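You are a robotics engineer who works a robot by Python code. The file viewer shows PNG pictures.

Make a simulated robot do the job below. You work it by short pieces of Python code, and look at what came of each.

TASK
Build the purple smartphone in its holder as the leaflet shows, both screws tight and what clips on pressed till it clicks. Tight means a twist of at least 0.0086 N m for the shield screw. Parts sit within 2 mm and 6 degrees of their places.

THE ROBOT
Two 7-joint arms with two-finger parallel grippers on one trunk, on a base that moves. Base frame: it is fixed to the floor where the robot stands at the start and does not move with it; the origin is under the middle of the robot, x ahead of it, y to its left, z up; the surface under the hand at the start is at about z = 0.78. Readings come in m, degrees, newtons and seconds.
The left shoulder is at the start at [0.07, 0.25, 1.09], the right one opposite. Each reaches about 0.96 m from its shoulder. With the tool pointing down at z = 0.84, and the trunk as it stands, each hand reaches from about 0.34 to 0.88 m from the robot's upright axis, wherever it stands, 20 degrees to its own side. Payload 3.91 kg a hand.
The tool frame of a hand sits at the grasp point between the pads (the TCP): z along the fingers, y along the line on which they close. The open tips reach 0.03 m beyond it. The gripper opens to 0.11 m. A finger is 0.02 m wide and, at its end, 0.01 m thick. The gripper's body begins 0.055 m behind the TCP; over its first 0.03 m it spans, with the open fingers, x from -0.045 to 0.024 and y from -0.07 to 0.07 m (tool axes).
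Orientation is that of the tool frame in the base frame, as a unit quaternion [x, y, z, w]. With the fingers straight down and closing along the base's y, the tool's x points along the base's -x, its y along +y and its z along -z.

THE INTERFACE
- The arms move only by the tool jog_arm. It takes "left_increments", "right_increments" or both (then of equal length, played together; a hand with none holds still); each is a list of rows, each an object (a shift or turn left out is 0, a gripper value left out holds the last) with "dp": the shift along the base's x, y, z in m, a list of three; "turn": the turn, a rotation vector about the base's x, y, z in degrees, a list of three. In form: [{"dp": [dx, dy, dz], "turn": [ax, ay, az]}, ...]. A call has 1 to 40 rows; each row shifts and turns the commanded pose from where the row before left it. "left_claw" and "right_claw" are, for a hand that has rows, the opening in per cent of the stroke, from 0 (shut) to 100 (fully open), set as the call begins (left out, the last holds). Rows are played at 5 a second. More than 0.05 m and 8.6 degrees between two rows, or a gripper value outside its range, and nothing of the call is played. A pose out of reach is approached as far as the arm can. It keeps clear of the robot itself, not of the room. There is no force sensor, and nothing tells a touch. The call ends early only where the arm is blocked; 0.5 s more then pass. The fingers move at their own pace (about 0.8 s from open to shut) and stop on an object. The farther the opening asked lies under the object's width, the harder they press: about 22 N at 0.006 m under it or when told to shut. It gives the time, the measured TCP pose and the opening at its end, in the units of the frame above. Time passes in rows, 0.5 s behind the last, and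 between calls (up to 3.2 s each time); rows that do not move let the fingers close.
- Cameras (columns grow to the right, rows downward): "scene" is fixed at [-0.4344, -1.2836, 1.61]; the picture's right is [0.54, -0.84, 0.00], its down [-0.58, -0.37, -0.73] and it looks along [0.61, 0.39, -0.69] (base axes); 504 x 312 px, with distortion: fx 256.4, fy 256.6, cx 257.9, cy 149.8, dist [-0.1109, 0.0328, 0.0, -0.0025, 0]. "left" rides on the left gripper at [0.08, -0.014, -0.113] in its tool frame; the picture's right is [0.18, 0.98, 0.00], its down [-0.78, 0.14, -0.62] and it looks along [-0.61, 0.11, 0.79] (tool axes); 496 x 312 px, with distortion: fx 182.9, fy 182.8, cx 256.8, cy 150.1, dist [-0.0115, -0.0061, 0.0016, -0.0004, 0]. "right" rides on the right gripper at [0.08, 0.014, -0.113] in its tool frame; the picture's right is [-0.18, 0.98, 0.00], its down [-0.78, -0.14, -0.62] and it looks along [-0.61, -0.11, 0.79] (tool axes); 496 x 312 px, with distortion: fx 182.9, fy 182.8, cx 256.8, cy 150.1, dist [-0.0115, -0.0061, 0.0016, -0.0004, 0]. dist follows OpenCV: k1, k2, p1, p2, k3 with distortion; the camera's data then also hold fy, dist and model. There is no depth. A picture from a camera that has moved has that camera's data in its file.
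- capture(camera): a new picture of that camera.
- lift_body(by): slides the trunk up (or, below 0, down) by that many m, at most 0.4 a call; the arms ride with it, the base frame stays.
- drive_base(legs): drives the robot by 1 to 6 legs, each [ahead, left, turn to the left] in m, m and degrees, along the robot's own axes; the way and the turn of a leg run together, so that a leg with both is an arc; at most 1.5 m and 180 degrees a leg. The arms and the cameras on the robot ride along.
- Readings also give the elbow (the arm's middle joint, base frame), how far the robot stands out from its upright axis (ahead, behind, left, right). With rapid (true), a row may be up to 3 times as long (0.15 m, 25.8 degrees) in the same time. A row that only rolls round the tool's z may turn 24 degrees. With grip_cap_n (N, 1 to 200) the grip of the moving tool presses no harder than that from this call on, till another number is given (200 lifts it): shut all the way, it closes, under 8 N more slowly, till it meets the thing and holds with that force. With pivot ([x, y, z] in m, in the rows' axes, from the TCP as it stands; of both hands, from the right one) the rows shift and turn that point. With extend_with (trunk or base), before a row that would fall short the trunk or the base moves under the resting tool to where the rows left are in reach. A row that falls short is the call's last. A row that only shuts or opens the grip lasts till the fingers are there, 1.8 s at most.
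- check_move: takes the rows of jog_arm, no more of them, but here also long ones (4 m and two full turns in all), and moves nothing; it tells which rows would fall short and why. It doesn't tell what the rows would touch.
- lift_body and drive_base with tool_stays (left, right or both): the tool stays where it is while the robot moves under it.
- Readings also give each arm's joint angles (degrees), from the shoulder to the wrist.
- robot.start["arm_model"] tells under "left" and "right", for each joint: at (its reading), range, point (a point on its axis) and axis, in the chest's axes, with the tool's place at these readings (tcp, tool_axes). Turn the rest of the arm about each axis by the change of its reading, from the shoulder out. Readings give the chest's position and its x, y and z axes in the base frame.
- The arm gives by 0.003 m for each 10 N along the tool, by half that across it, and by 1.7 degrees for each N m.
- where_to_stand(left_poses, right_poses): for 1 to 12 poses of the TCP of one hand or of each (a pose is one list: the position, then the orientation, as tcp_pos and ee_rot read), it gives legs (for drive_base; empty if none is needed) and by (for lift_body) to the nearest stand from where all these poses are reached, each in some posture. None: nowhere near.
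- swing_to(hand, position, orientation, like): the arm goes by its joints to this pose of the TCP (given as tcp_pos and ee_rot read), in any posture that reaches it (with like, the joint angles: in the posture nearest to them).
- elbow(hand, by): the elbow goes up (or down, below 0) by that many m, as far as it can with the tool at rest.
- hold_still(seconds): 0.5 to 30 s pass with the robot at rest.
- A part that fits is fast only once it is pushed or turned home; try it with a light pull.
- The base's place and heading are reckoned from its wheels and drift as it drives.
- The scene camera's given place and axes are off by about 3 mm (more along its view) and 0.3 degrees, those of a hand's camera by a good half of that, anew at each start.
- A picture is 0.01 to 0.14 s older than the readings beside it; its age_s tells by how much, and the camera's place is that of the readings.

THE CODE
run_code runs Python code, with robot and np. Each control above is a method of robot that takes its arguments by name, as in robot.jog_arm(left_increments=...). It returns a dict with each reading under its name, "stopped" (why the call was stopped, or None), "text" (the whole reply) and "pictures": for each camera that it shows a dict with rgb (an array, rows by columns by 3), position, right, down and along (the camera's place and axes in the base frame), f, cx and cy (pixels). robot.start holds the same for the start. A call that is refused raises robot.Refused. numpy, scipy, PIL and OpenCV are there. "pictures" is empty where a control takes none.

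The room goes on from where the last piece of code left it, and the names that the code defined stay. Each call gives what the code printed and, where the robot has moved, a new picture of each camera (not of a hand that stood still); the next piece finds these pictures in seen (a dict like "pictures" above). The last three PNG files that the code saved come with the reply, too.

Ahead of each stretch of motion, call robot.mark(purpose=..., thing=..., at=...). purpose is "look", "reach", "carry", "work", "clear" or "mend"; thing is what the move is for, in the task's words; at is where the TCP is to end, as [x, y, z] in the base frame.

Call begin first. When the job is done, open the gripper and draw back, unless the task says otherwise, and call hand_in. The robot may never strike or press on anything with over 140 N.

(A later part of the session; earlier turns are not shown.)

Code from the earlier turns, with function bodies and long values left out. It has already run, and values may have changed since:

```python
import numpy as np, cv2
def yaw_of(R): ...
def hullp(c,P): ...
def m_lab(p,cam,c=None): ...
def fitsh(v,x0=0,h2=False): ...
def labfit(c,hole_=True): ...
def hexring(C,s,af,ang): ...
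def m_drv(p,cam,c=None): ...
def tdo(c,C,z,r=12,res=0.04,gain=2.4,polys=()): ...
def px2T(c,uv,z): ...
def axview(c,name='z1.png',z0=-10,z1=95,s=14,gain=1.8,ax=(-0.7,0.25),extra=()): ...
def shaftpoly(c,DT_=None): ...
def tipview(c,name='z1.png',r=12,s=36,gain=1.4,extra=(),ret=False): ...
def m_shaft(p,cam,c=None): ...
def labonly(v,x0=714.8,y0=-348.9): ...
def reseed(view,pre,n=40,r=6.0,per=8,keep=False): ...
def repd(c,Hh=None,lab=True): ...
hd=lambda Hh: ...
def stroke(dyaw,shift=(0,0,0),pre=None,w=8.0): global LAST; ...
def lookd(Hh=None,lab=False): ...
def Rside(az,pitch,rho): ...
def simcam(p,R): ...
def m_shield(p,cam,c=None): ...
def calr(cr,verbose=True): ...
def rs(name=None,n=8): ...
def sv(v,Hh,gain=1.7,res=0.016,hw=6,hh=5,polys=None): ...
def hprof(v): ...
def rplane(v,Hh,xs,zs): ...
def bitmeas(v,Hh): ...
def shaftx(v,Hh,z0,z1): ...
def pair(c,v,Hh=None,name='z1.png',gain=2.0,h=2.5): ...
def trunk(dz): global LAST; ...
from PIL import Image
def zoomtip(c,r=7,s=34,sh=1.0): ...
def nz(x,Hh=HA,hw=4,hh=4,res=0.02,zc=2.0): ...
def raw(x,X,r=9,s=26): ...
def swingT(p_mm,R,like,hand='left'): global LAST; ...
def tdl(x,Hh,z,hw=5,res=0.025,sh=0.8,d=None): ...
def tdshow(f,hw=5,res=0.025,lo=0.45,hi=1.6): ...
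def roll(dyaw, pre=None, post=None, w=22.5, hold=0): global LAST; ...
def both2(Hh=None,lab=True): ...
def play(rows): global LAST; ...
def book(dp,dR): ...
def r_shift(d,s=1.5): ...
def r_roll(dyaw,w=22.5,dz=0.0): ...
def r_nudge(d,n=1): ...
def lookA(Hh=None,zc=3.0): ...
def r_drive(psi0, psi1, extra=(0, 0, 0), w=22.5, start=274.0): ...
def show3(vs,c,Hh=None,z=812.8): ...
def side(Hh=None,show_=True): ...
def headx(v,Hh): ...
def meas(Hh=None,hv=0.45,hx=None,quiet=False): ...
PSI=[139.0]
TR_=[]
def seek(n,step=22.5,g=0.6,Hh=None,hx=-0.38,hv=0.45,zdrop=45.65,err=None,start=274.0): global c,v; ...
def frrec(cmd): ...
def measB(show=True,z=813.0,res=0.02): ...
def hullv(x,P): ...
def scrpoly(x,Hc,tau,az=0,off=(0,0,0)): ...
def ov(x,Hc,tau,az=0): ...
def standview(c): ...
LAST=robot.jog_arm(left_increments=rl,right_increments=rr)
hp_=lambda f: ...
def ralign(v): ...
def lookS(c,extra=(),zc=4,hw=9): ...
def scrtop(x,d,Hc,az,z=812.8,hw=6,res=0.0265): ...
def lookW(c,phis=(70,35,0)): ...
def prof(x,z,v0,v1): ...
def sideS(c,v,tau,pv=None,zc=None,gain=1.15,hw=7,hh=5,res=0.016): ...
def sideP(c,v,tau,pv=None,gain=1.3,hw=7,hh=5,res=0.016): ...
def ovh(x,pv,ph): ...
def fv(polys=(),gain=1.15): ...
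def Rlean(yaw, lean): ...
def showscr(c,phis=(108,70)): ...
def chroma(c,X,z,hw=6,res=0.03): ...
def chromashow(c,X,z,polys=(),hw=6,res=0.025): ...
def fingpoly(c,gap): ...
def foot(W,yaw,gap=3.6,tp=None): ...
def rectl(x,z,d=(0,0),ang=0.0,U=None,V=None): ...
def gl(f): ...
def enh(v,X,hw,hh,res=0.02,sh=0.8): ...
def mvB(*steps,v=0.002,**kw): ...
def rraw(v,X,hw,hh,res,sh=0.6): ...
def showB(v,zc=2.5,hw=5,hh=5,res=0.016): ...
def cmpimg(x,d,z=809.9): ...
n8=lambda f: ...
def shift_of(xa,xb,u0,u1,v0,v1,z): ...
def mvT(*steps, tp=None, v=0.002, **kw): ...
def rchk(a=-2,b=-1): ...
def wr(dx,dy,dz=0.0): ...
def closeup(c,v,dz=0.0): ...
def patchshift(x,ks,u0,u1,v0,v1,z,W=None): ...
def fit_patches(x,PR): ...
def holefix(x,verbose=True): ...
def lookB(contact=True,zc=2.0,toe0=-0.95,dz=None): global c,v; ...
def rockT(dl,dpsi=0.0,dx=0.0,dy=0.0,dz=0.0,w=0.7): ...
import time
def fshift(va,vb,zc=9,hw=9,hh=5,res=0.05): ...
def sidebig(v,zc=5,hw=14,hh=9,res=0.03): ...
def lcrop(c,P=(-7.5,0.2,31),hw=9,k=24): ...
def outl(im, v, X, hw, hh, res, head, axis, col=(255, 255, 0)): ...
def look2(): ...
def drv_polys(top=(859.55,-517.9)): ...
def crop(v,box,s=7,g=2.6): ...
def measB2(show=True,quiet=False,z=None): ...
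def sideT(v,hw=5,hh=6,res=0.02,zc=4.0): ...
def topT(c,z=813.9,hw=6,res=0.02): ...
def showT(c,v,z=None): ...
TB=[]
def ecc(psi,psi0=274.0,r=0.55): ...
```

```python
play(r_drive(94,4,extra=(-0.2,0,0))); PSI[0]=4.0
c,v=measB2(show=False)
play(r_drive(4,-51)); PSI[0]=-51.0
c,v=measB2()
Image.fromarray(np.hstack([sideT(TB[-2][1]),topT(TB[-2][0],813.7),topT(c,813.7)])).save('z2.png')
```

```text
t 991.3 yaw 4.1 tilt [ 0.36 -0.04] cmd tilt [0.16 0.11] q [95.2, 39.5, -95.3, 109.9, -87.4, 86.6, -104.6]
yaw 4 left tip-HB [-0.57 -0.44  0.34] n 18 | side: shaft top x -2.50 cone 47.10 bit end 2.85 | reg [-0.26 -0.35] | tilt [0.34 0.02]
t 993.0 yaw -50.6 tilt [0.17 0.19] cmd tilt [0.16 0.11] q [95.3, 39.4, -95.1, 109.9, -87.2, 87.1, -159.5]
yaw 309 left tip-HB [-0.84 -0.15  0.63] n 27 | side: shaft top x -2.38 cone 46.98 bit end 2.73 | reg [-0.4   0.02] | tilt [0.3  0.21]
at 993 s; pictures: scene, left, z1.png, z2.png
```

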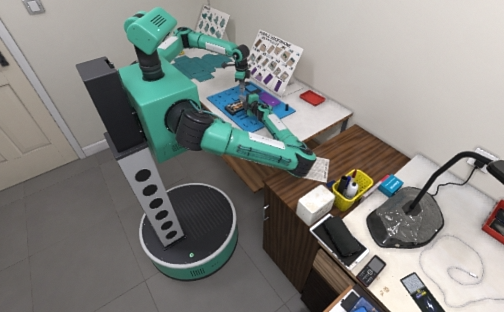

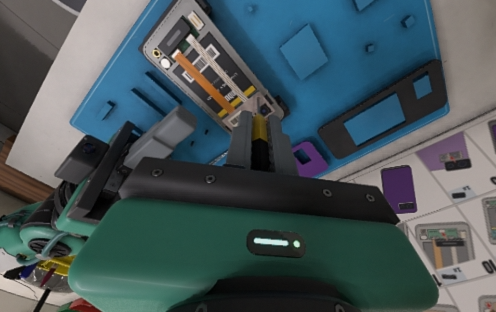

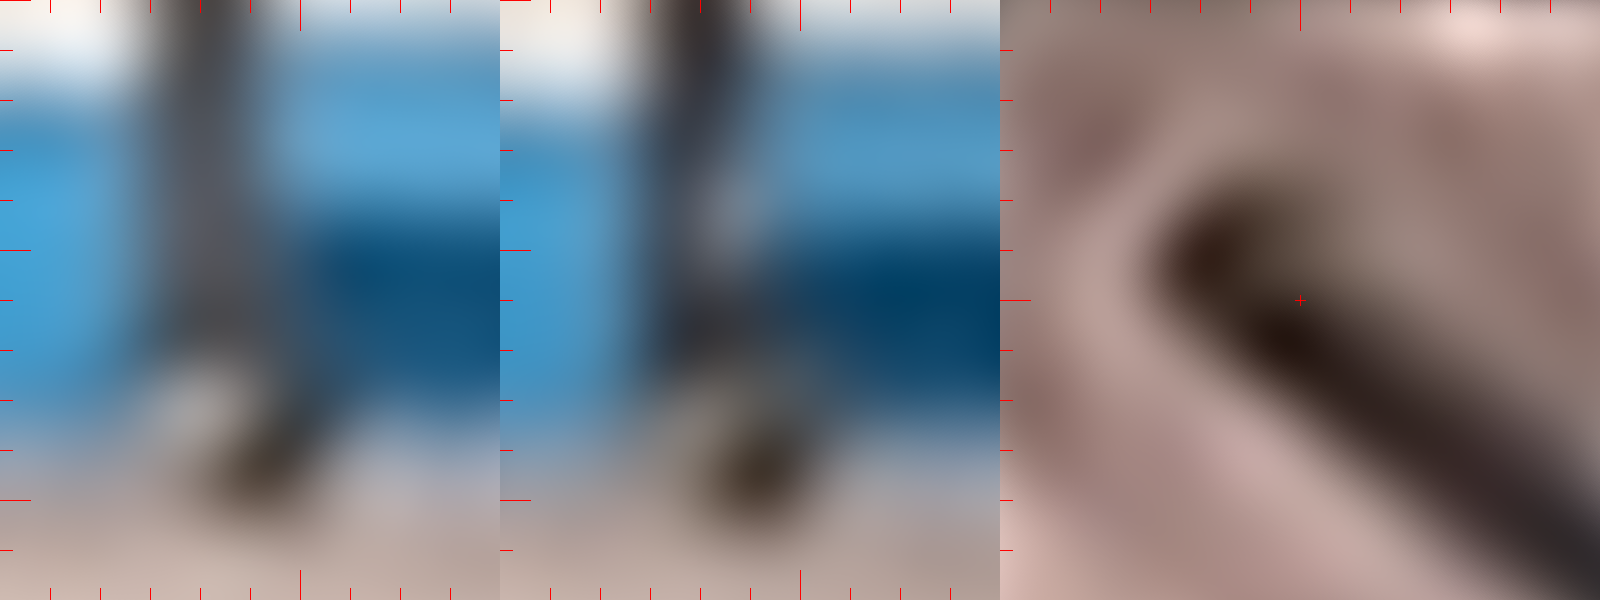

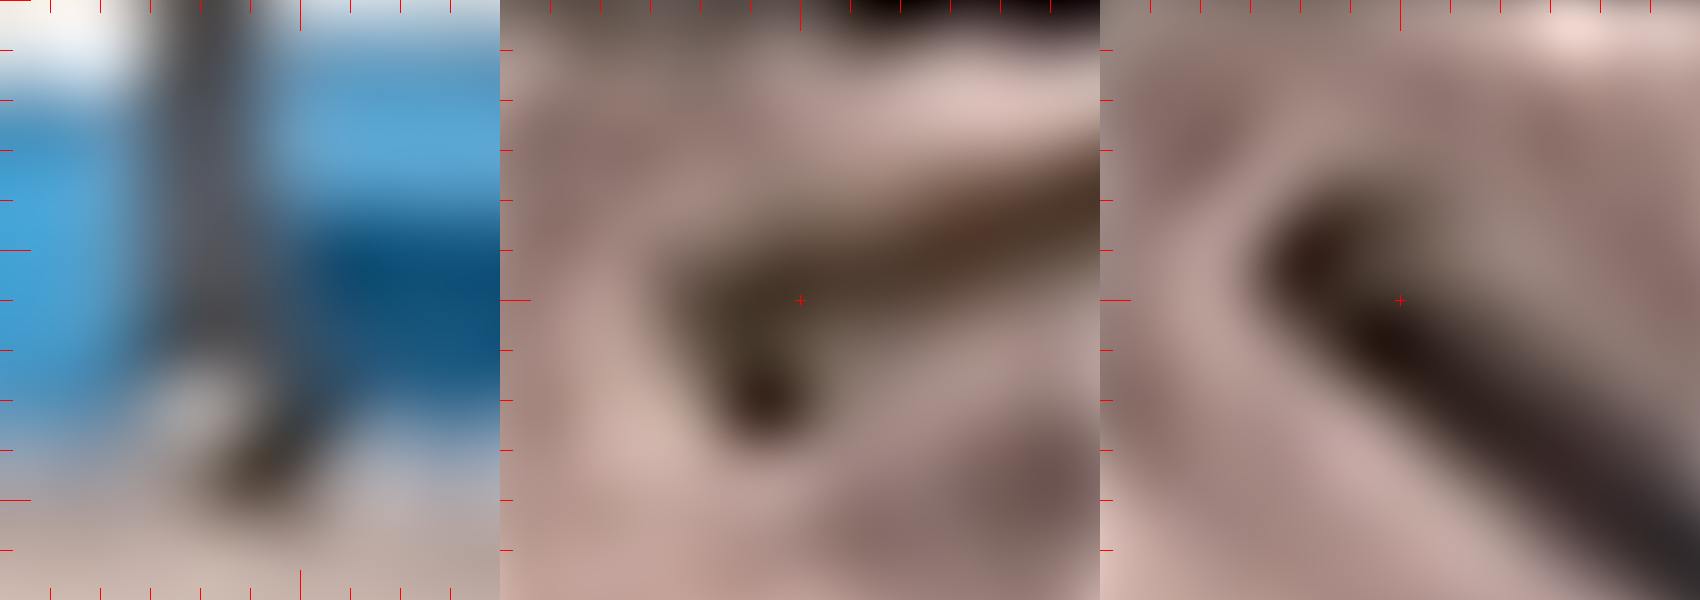

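```python
back=(ecc(-51)-ecc(274))+[0.7,0.4,0]; print(back)
play(r_shift([0,0,4.6],s=2.3)+r_roll(325,w=23.3)+r_shift(back+[0,0,-1.2],s=1.0)); PSI[0]=274.0
c,v=measB2()
```

```text
[1.18991457 0.79562567 0.        ]
t 996.9 yaw -86.5 tilt [ 0.1  -0.06] cmd tilt [0.16 0.11] q [101.2, 39.0, -102.7, 109.8, -83.9, 81.7, 164.1]
yaw 274 left tip-HB [-0.6   0.65  0.53] n 30 | side: shaft top x -1.50 cone 47.00 bit end 2.75 | reg [-0.55  0.04] | tilt [ 0.19 -0.12]
at 997 s; pictures: scene, left, z1.png
```

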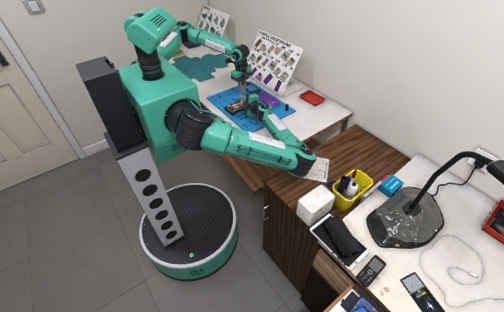

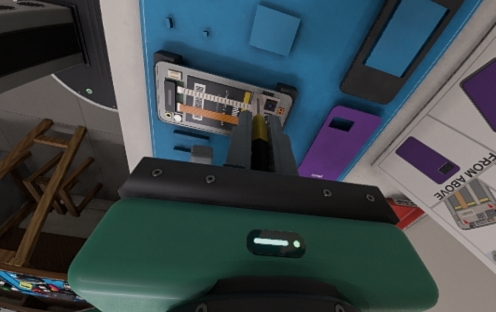

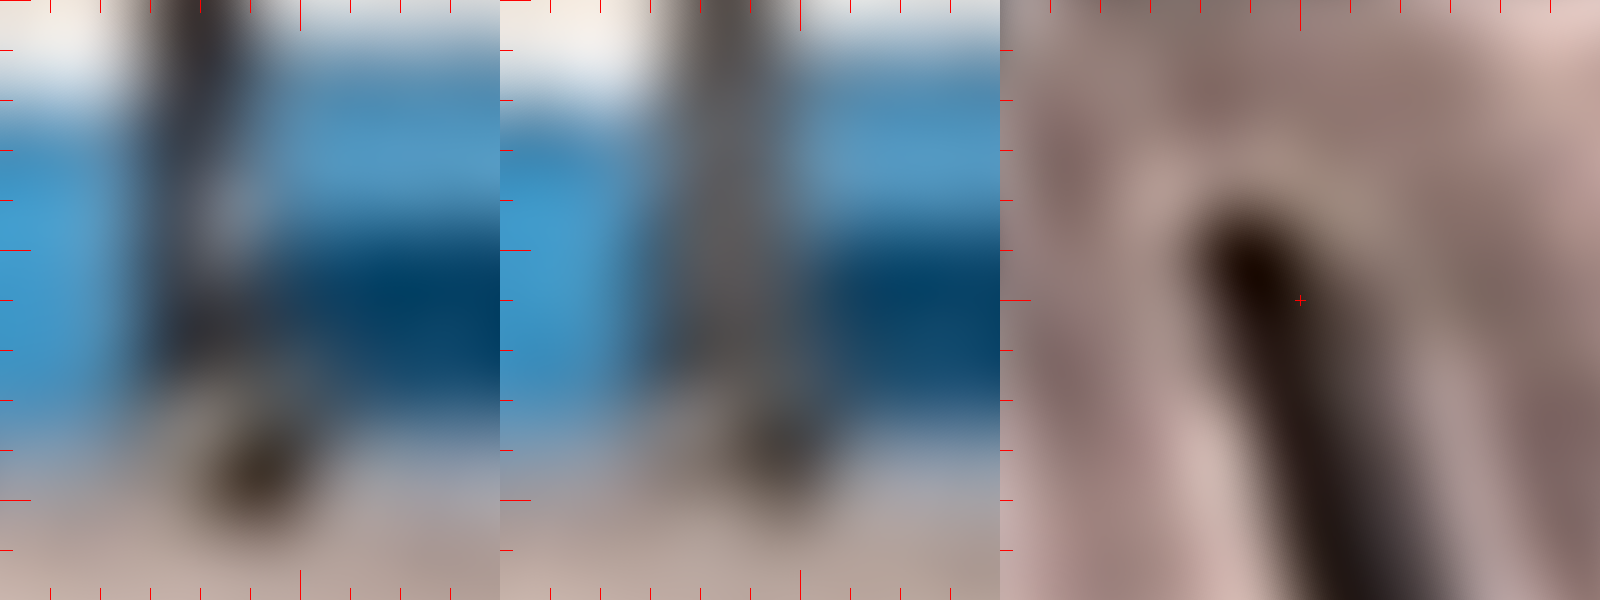

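```python
play(r_shift([0.1,-0.7,-0.3],s=0.8)+r_shift([0,0,-2.6],s=1.3)+r_drive(274,184,extra=(-0.1,-0.4,0))); PSI[0]=184.0
c,v=measB2(z=813.5)
```

```text
t 999.1 yaw -175.7 tilt [0.43 0.2 ] cmd tilt [0.16 0.11] q [99.5, 39.0, -100.0, 109.6, -85.0, 83.8, 75.0]
yaw 184 left tip-HB [0.95 0.   1.99] n 27 | side: shaft top x 0.32 cone 46.82 bit end 2.57 | reg [-0.45 -0.31] | tilt [0.38 0.17]
at 999 s; pictures: scene, left, z1.png
```

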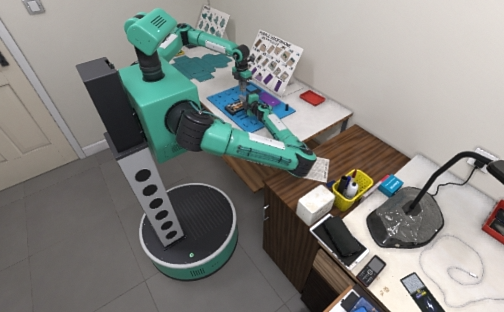

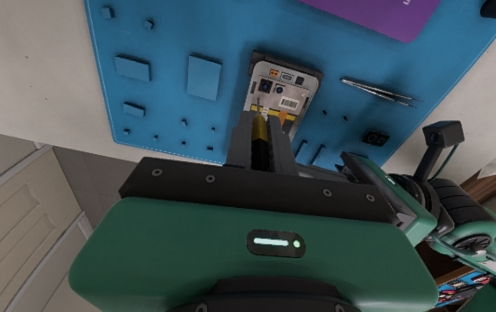

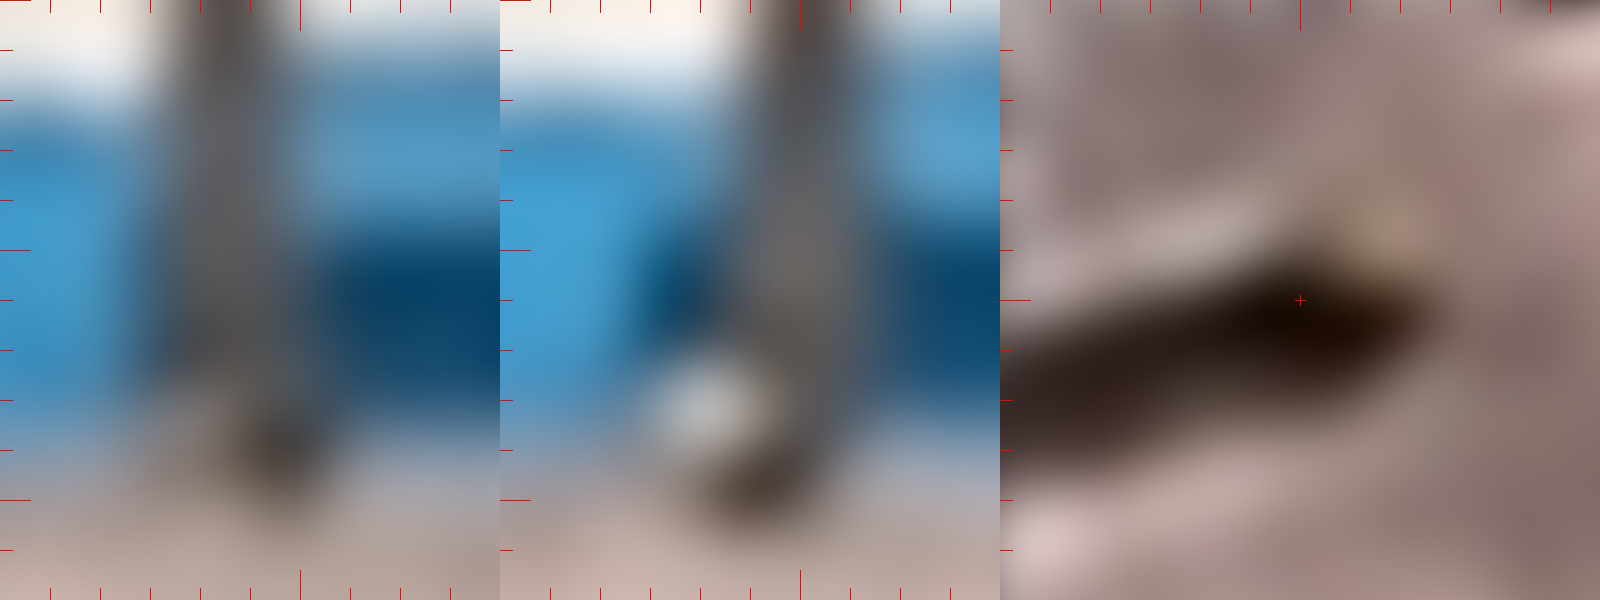

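```python
play(r_drive(184,94,extra=(-0.8,0.2,0))); PSI[0]=94.0
c,v=measB2(z=813.4)
```

```text
t 1000.7 yaw 94.1 tilt [0.38 0.16] cmd tilt [0.16 0.11] q [97.4, 39.1, -97.7, 109.7, -86.3, 85.2, -14.7]
yaw 94 left tip-HB [-0.04 -1.06  0.3 ] n 32 | side: shaft top x -1.24 cone 46.96 bit end 2.71 | reg [-0.33 -0.35] | tilt [0.46 0.17]
at 1001 s; pictures: scene, left, z1.png
```

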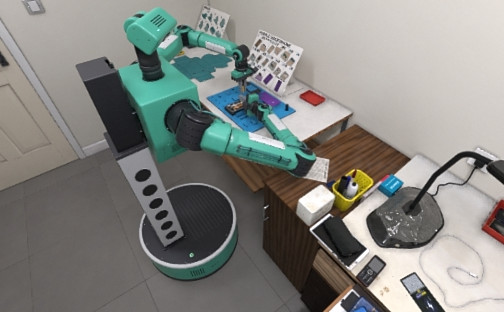

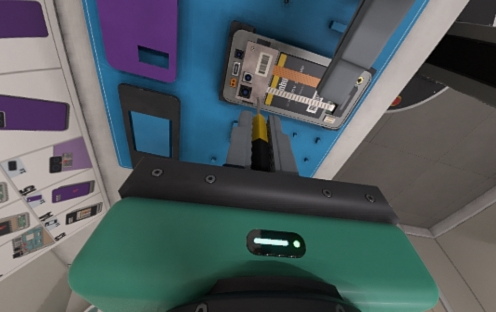

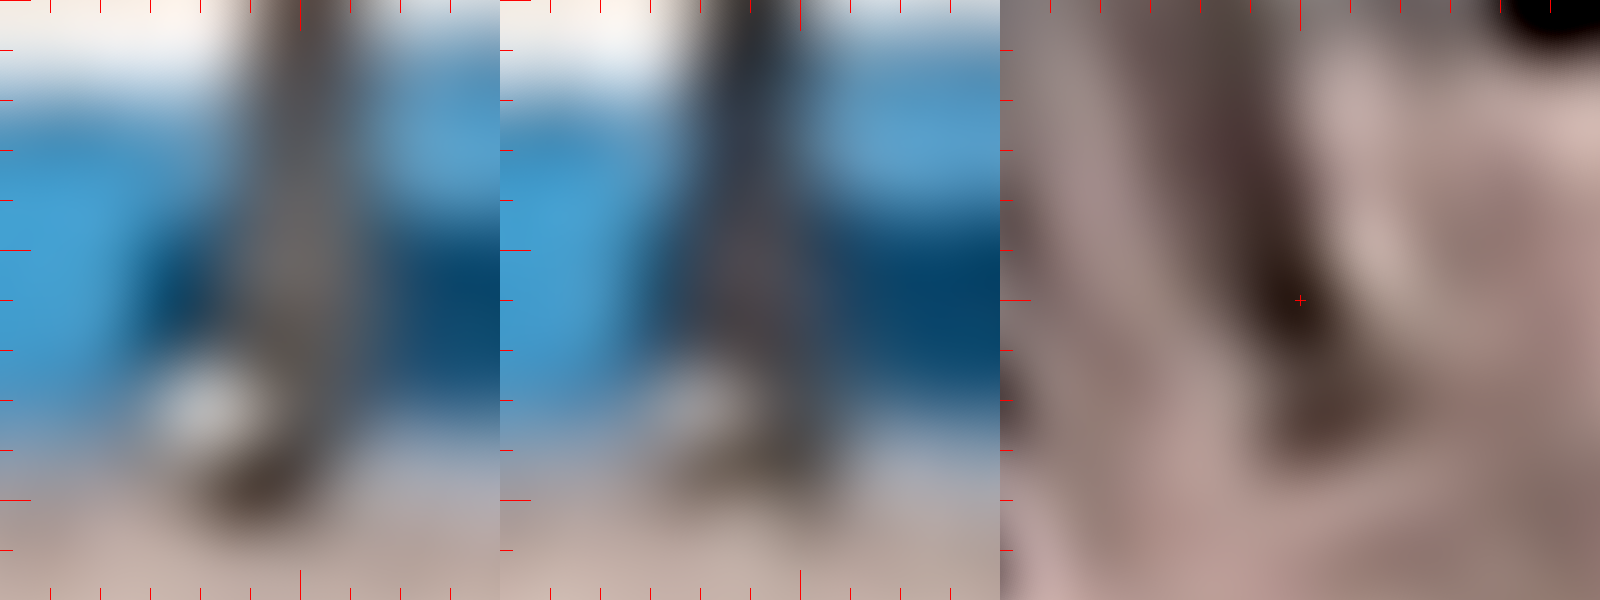

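```python
play(r_drive(94,4,extra=(0.5,0.4,0))+r_drive(4,-51,extra=(0.1,0,0))); PSI[0]=-51.0
c,v=measB2(z=813.2)
```

```text
t 1003.6 yaw -51.1 tilt [0.13 0.44] cmd tilt [0.16 0.11] q [95.0, 39.3, -95.1, 109.6, -87.5, 87.1, -160.0]
yaw 309 left tip-HB [-0.55  0.05  0.29] n 28 | side: shaft top x -1.94 cone 46.72 bit end 2.47 | reg [-0.21 -0.49] | tilt [0.23 0.39]
at 1004 s; pictures: scene, left, z1.png
```

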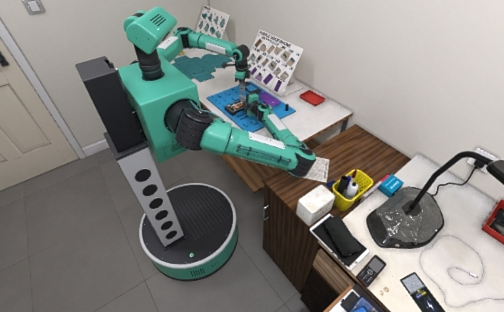

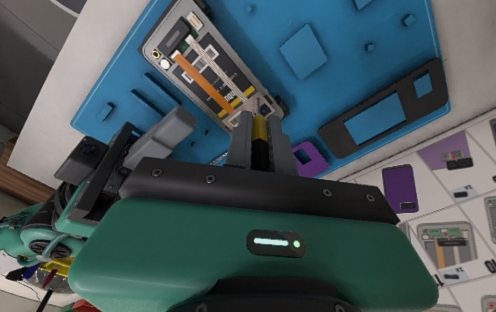

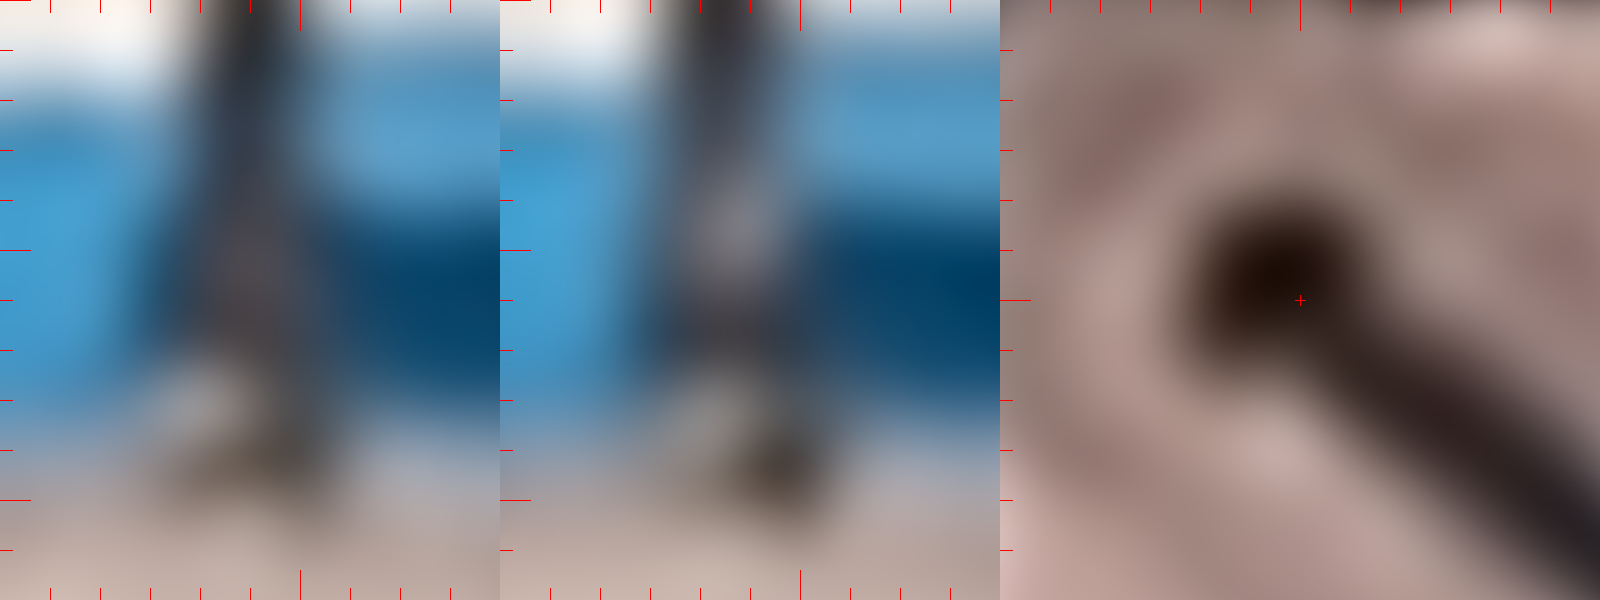

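```python
back=(ecc(-51)-ecc(274))+[0.5,-0.2,0]
play(r_shift([0,0,5.8],s=2.9)+r_roll(325,w=23.3)+r_shift(back+[0,0,-1.2],s=1.2)+r_shift([0,0,-1.5],s=0.8)); PSI[0]=274.0
c,v=measB2(z=813.2)
```

```text
t 1007.9 yaw -86.3 tilt [-0.06 -0.1 ] cmd tilt [0.16 0.11] q [102.5, 38.4, -104.1, 109.5, -82.9, 80.9, 163.9]
yaw 274 left tip-HB [ 0.14 -0.75  0.61] n 30 | side: shaft top x -0.80 cone 47.44 bit end 3.19 | reg [-0.48 -0.18] | tilt [ 0.16 -0.06]
at 1008 s; pictures: scene, left, z1.png
```

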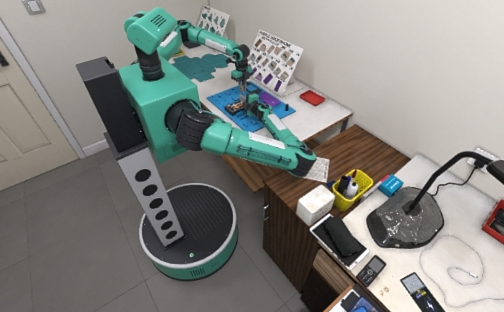

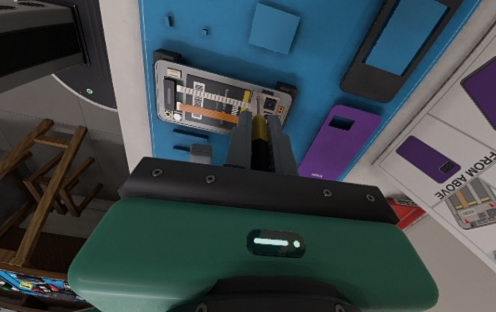

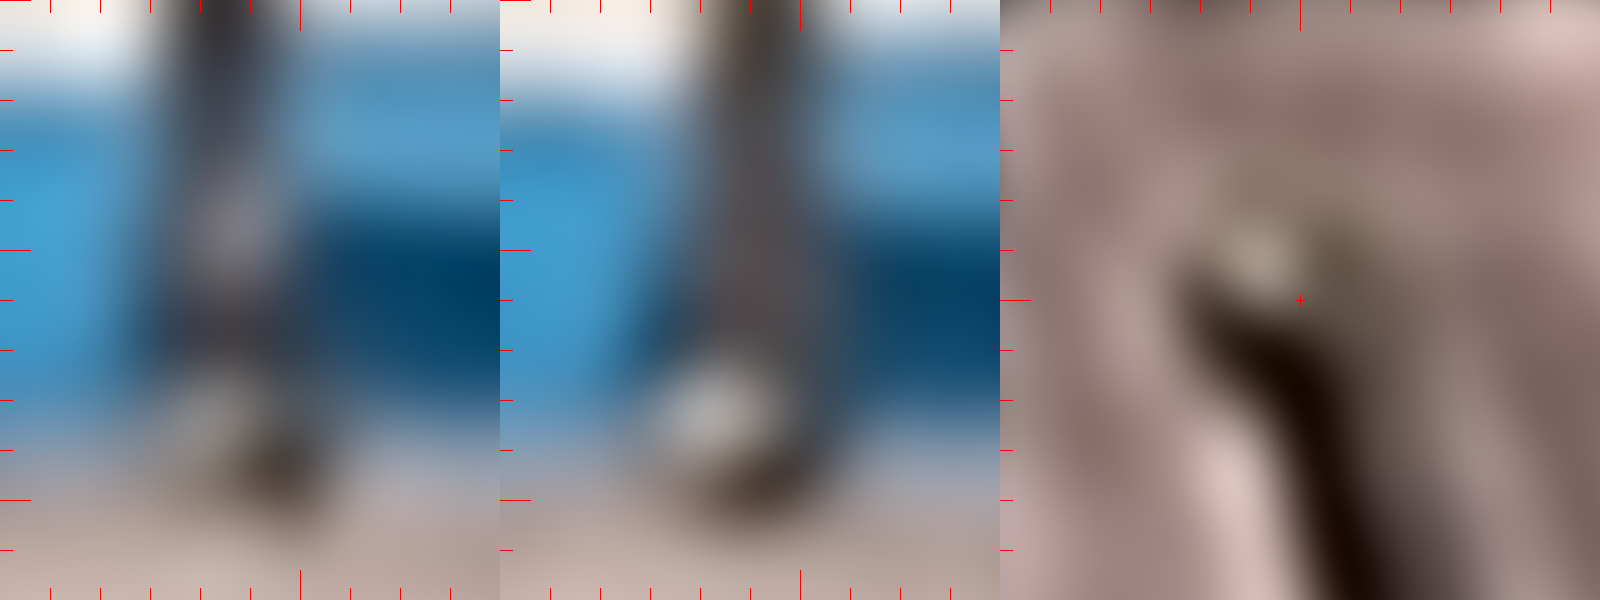

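```python
print(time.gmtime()[3:5],LAST['clock'],PSI)
play(r_shift([-0.3,0.6,-0.6],s=0.9)+r_shift([0,0,-2.9],s=1.0)+r_drive(274,184,extra=(-0.7,-0.3,0))); PSI[0]=184.0
c,v=measB2(z=813.1)
```

```text
(21, 32) 1007.9 [274.0]
t 1010.2 yaw -175.9 tilt [ 0.36 -0.04] cmd tilt [0.16 0.11] q [99.6, 39.1, -100.5, 109.8, -85.0, 83.1, 74.9]
yaw 184 left tip-HB [ 0.46 -0.24  1.88] n 27 | side: shaft top x -0.40 cone 46.35 bit end 2.10 | reg [-0.44 -0.08] | tilt [ 0.36 -0.12]
at 1010 s; pictures: scene, left, z1.png
```

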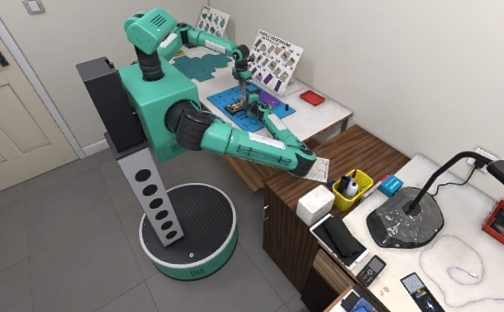

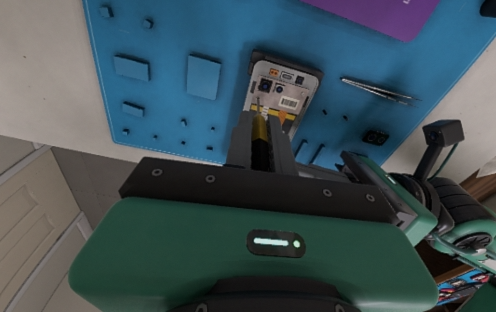

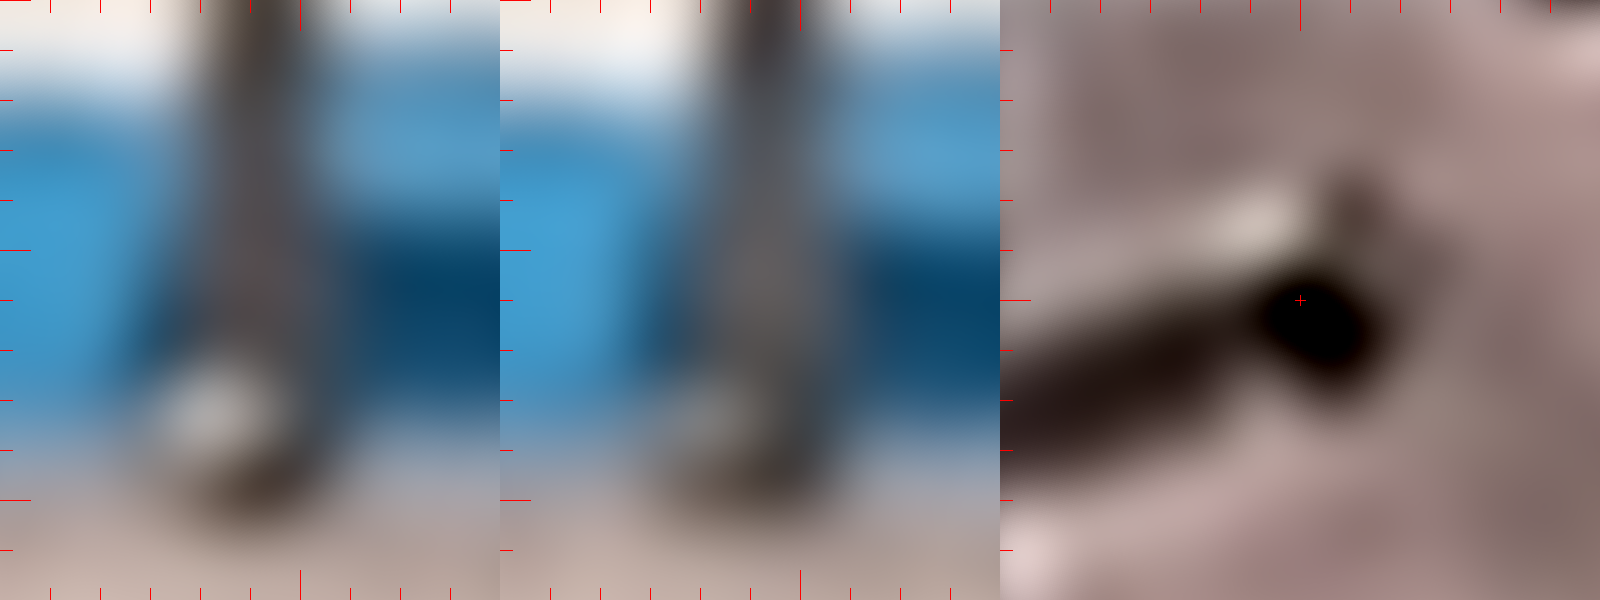

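```python
play(r_drive(184,94,extra=(-0.1,0.5,0))); PSI[0]=94.0
c,v=measB2(show=False)
play(r_drive(94,4,extra=(0.6,0.1,0))+r_drive(4,-51,extra=(0.2,0,0))); PSI[0]=-51.0
c,v=measB2(z=812.9)
```

```text
t 1012.0 yaw 93.8 tilt [ 0.1  -0.06] cmd tilt [0.16 0.11] q [98.0, 39.2, -98.5, 109.6, -85.6, 84.6, -15.3]
yaw 94 left tip-HB [-0.38 -0.51 -0.08] n 32 | side: shaft top x -1.48 cone 46.27 bit end 2.02 | reg [-0.27 -0.17] | tilt [ 0.23 -0.09]
t 1014.7 yaw -50.7 tilt [0.25 0.05] cmd tilt [0.16 0.11] q [95.6, 39.4, -95.7, 109.8, -87.2, 86.5, -159.7]
yaw 309 left tip-HB [ 0.04 -0.17 -0.06] n 27 | side: shaft top x -1.54 cone 46.19 bit end 1.94 | reg [-0.29 -0.5 ] | tilt [0.4  0.07]
at 1015 s; pictures: scene, left, z1.png
```

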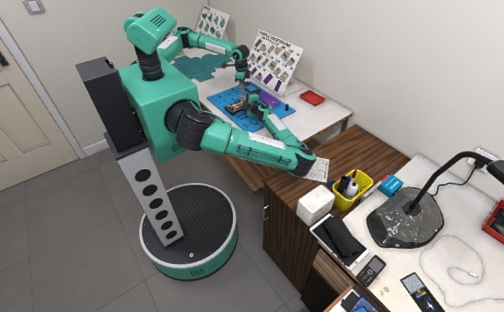

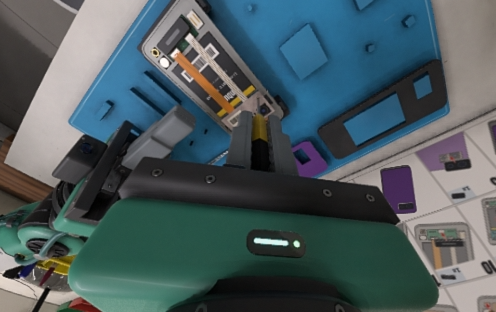

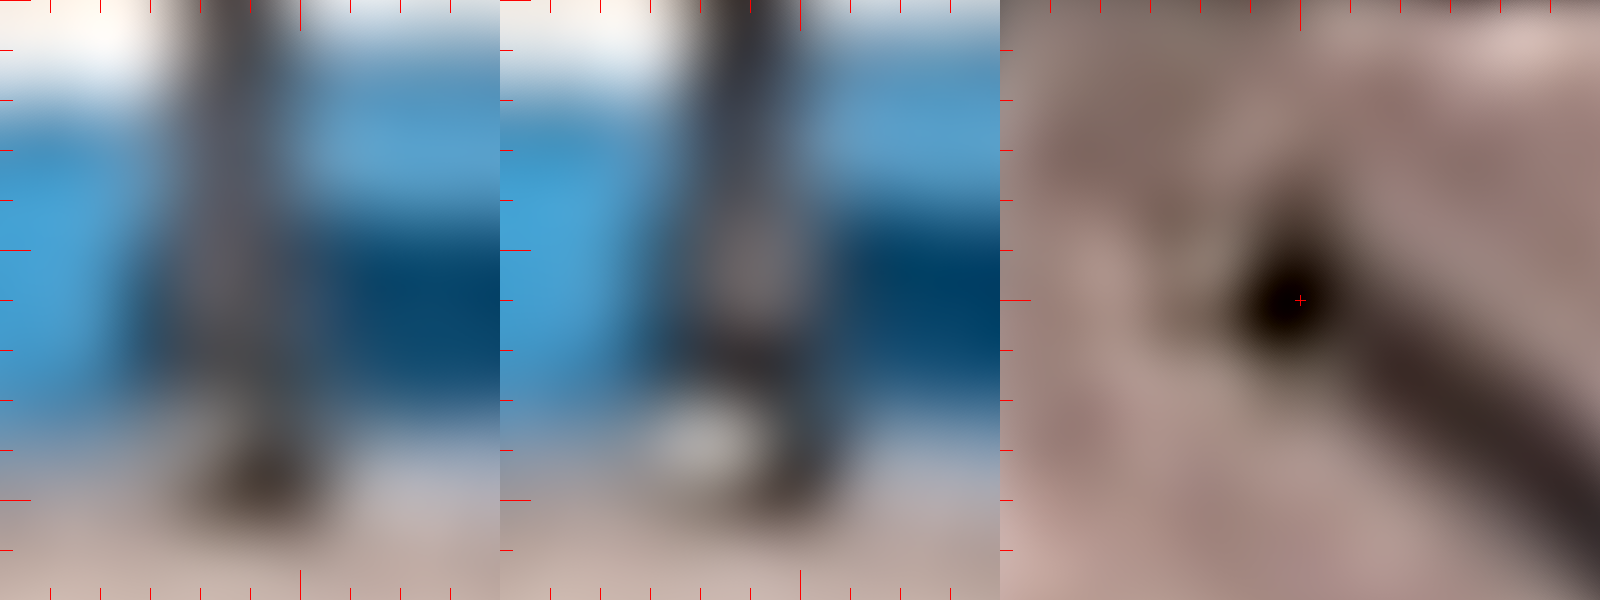

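```python
back=(ecc(-51)-ecc(274))+[0.0,-0.3,0]
play(r_shift([0,0,5.8],s=2.9)+r_roll(325,w=23.3)+r_shift(back+[0,0,-1.2],s=1.2)+r_shift([0,0,-1.5],s=0.8)); PSI[0]=274.0
c,v=measB2(z=812.8)
```

```text
t 1018.9 yaw -86.2 tilt [ 0.1  -0.06] cmd tilt [0.16 0.11] q [103.2, 38.5, -105.3, 109.9, -82.9, 79.9, 164.2]
yaw 274 left tip-HB [-0.98  0.26 -0.24] n 29 | side: shaft top x -1.82 cone 46.20 bit end 1.95 | reg [-0.55 -0.11] | tilt [ 0.22 -0.11]
at 1019 s; pictures: scene, left, z1.png
```

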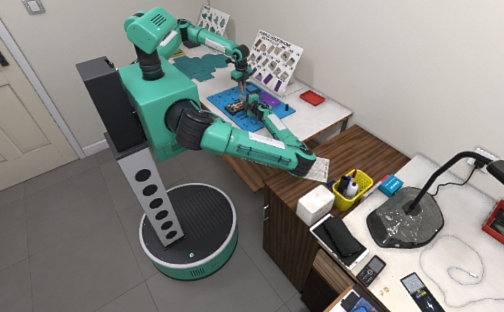

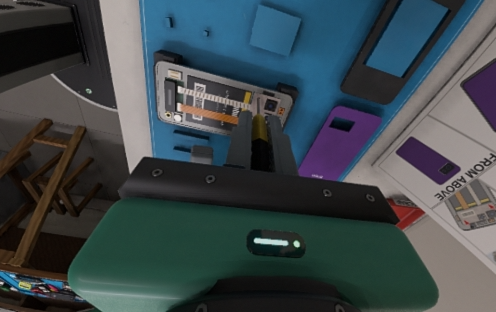

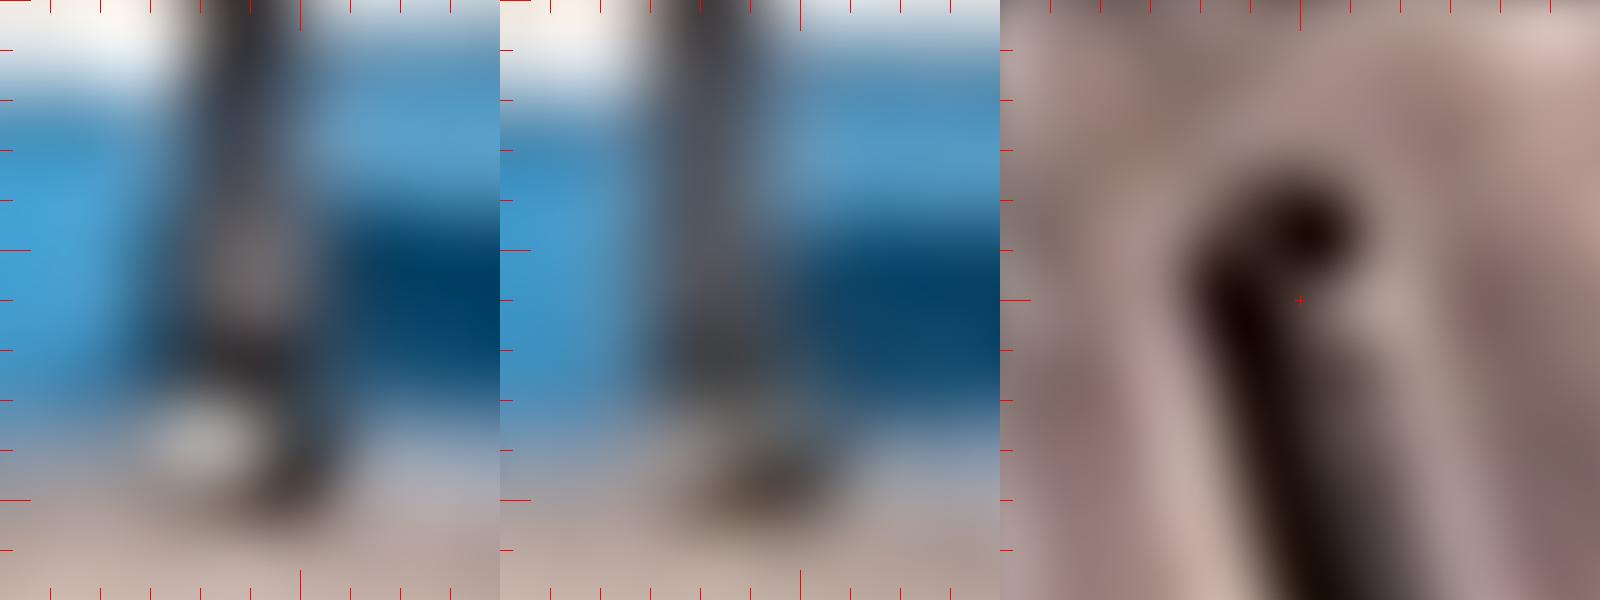

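```python
play(r_shift([0.2,0.0,-0.3],s=0.9)+r_shift([0,0,-2.9],s=1.0)+r_drive(274,184,extra=(-0.4,-0.3,0))); PSI[0]=184.0
c,v=measB2(z=812.7)
```

```text
t 1021.2 yaw -176.0 tilt [0.07 0.25] cmd tilt [0.16 0.11] q [100.2, 38.7, -101.5, 109.5, -84.5, 82.7, 74.7]
yaw 184 left tip-HB [0.49 0.17 1.2 ] n 26 | side: shaft top x 0.04 cone 46.16 bit end 1.91 | reg [-0.46 -0.16] | tilt [0.07 0.18]
at 1021 s; pictures: scene, left, z1.png
```

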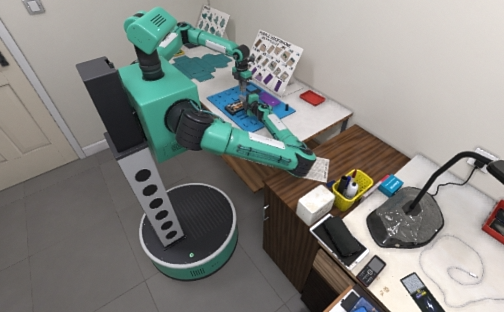

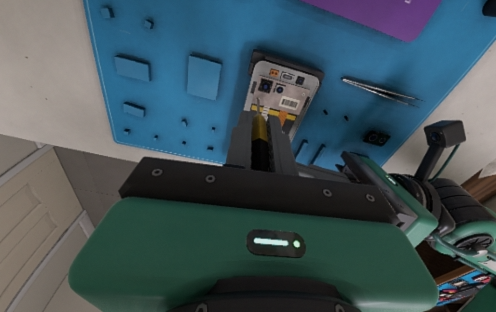

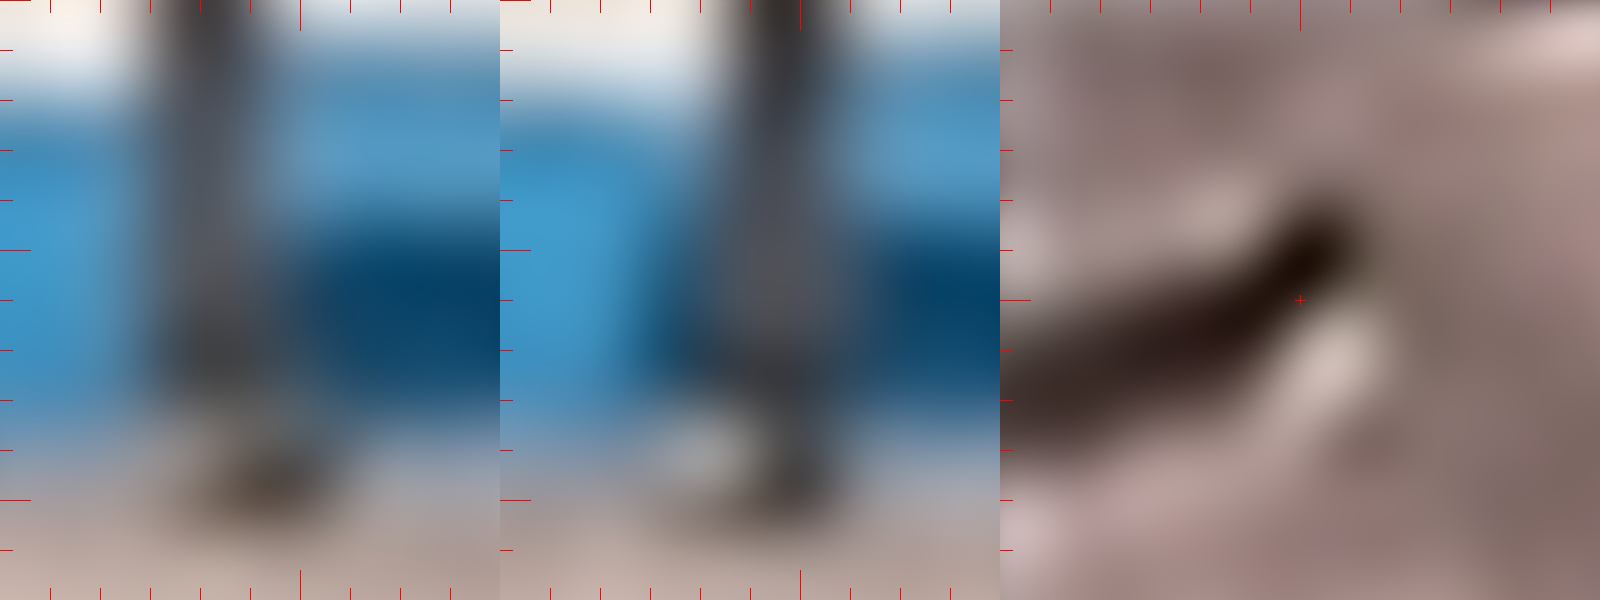

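```python
play(r_drive(184,94,extra=(-0.3,0.2,0))); PSI[0]=94.0
c,v=measB2(show=False)
play(r_drive(94,4,extra=(0.6,0.1,0))); PSI[0]=4.0
c,v=measB2(z=812.6)
```

```text
t 1022.8 yaw 93.9 tilt [ 0.19 -0.13] cmd tilt [0.16 0.11] q [98.2, 39.0, -99.3, 109.6, -85.6, 83.9, -15.2]
yaw 94 left tip-HB [ 0.11 -0.74 -0.48] n 31 | side: shaft top x -0.96 cone 46.09 bit end 1.84 | reg [-0.5  -0.23] | tilt [ 0.24 -0.06]
t 1024.4 yaw 4.1 tilt [ 0.25 -0.07] cmd tilt [0.16 0.11] q [97.1, 39.3, -97.4, 109.8, -86.2, 85.2, -105.0]
yaw 4 left tip-HB [-0.36 -0.66 -0.83] n 19 | side: shaft top x -2.30 cone 46.24 bit end 1.99 | reg [-0.38 -0.4 ] | tilt [ 0.25 -0.03]
at 1024 s; pictures: scene, left, z1.png
```

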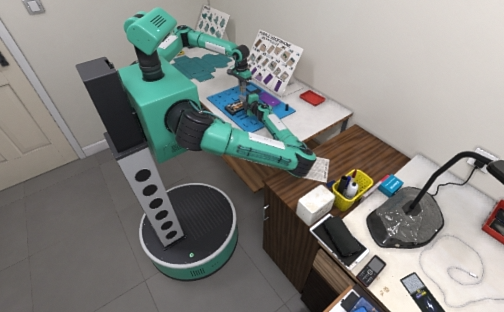

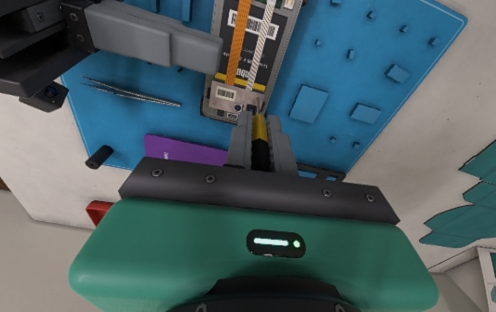

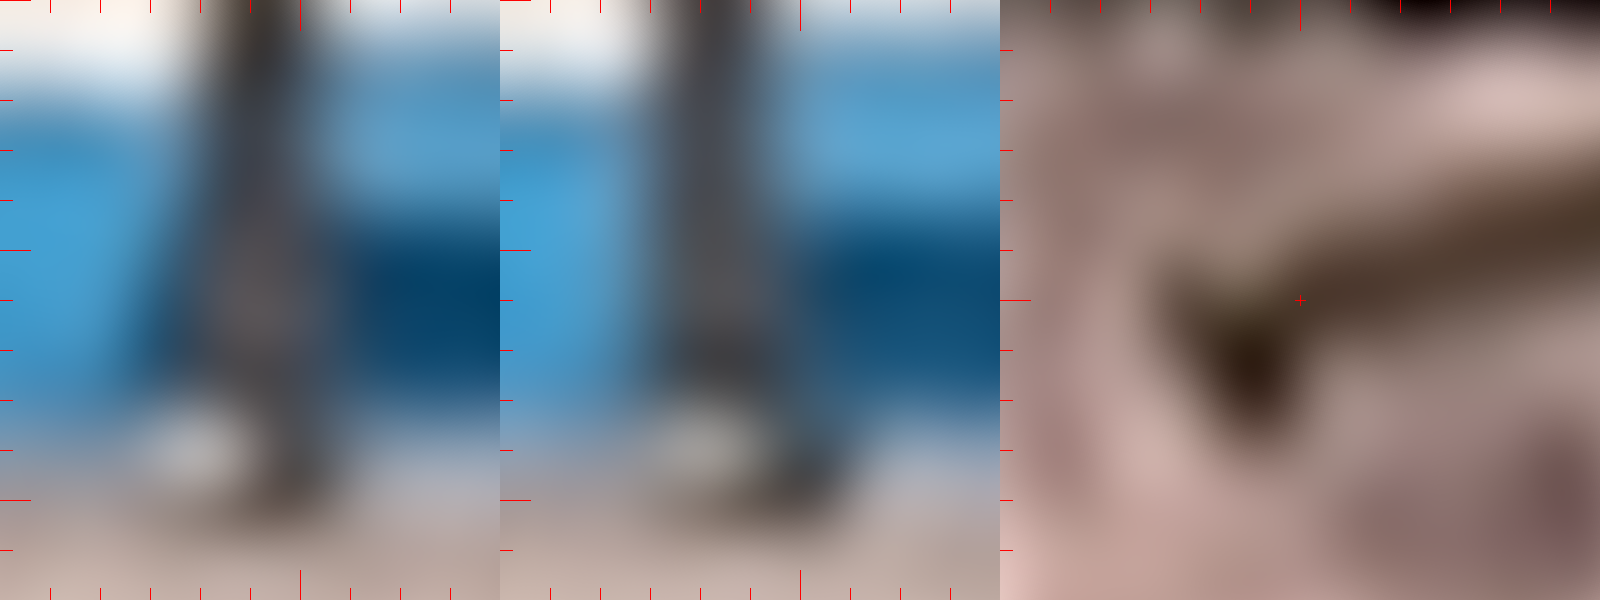

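```python
play(r_drive(4,-51,extra=(0.4,0.1,0))); PSI[0]=-51.0
c,v=measB2(z=812.5)
for c_,v_ in TB: print('%.0f %.2f %.2f'%(yaw_of(c_['R'])%360,c_['e'][2],v_['zc']),end=' | ')
print(); print([(round(t[0]),round(t[2],2)) for t in TR_])
```

```text
t 1026.0 yaw -51.0 tilt [0.06 0.22] cmd tilt [0.16 0.11] q [95.8, 39.3, -96.2, 109.5, -86.8, 86.2, -160.1]
yaw 309 left tip-HB [-0.43 -0.37 -0.55] n 27 | side: shaft top x -1.82 cone 45.96 bit end 1.71 | reg [-0.19 -0.64] | tilt [0.09 0.15]
274 7.26 53.86 | 274 3.24 49.77 | 274 2.22 48.65 | 274 1.17 47.72 | 274 0.82 47.34 | 184 2.66 47.26 | 94 0.71 47.11 | 4 0.34 47.10 | 309 0.63 46.98 | 274 0.53 47.00 | 184 1.99 46.82 | 94 0.30 46.96 | 309 0.29 46.72 | 274 0.61 47.44 | 184 1.88 46.35 | 94 -0.08 46.27 | 309 -0.06 46.19 | 274 -0.24 46.20 | 184 1.20 46.16 | 94 -0.48 46.09 | 4 -0.83 46.24 | 309 -0.55 45.96 | 
[(116, np.float64(46.0)), (94, np.float64(46.08)), (72, np.float64(45.94)), (49, np.float64(46.05)), (26, np.float64(46.14)), (4, np.float64(46.07)), (-18, np.float64(46.03)), (-41, np.float64(45.97))]
at 1026 s; pictures: scene, left, z1.png
```

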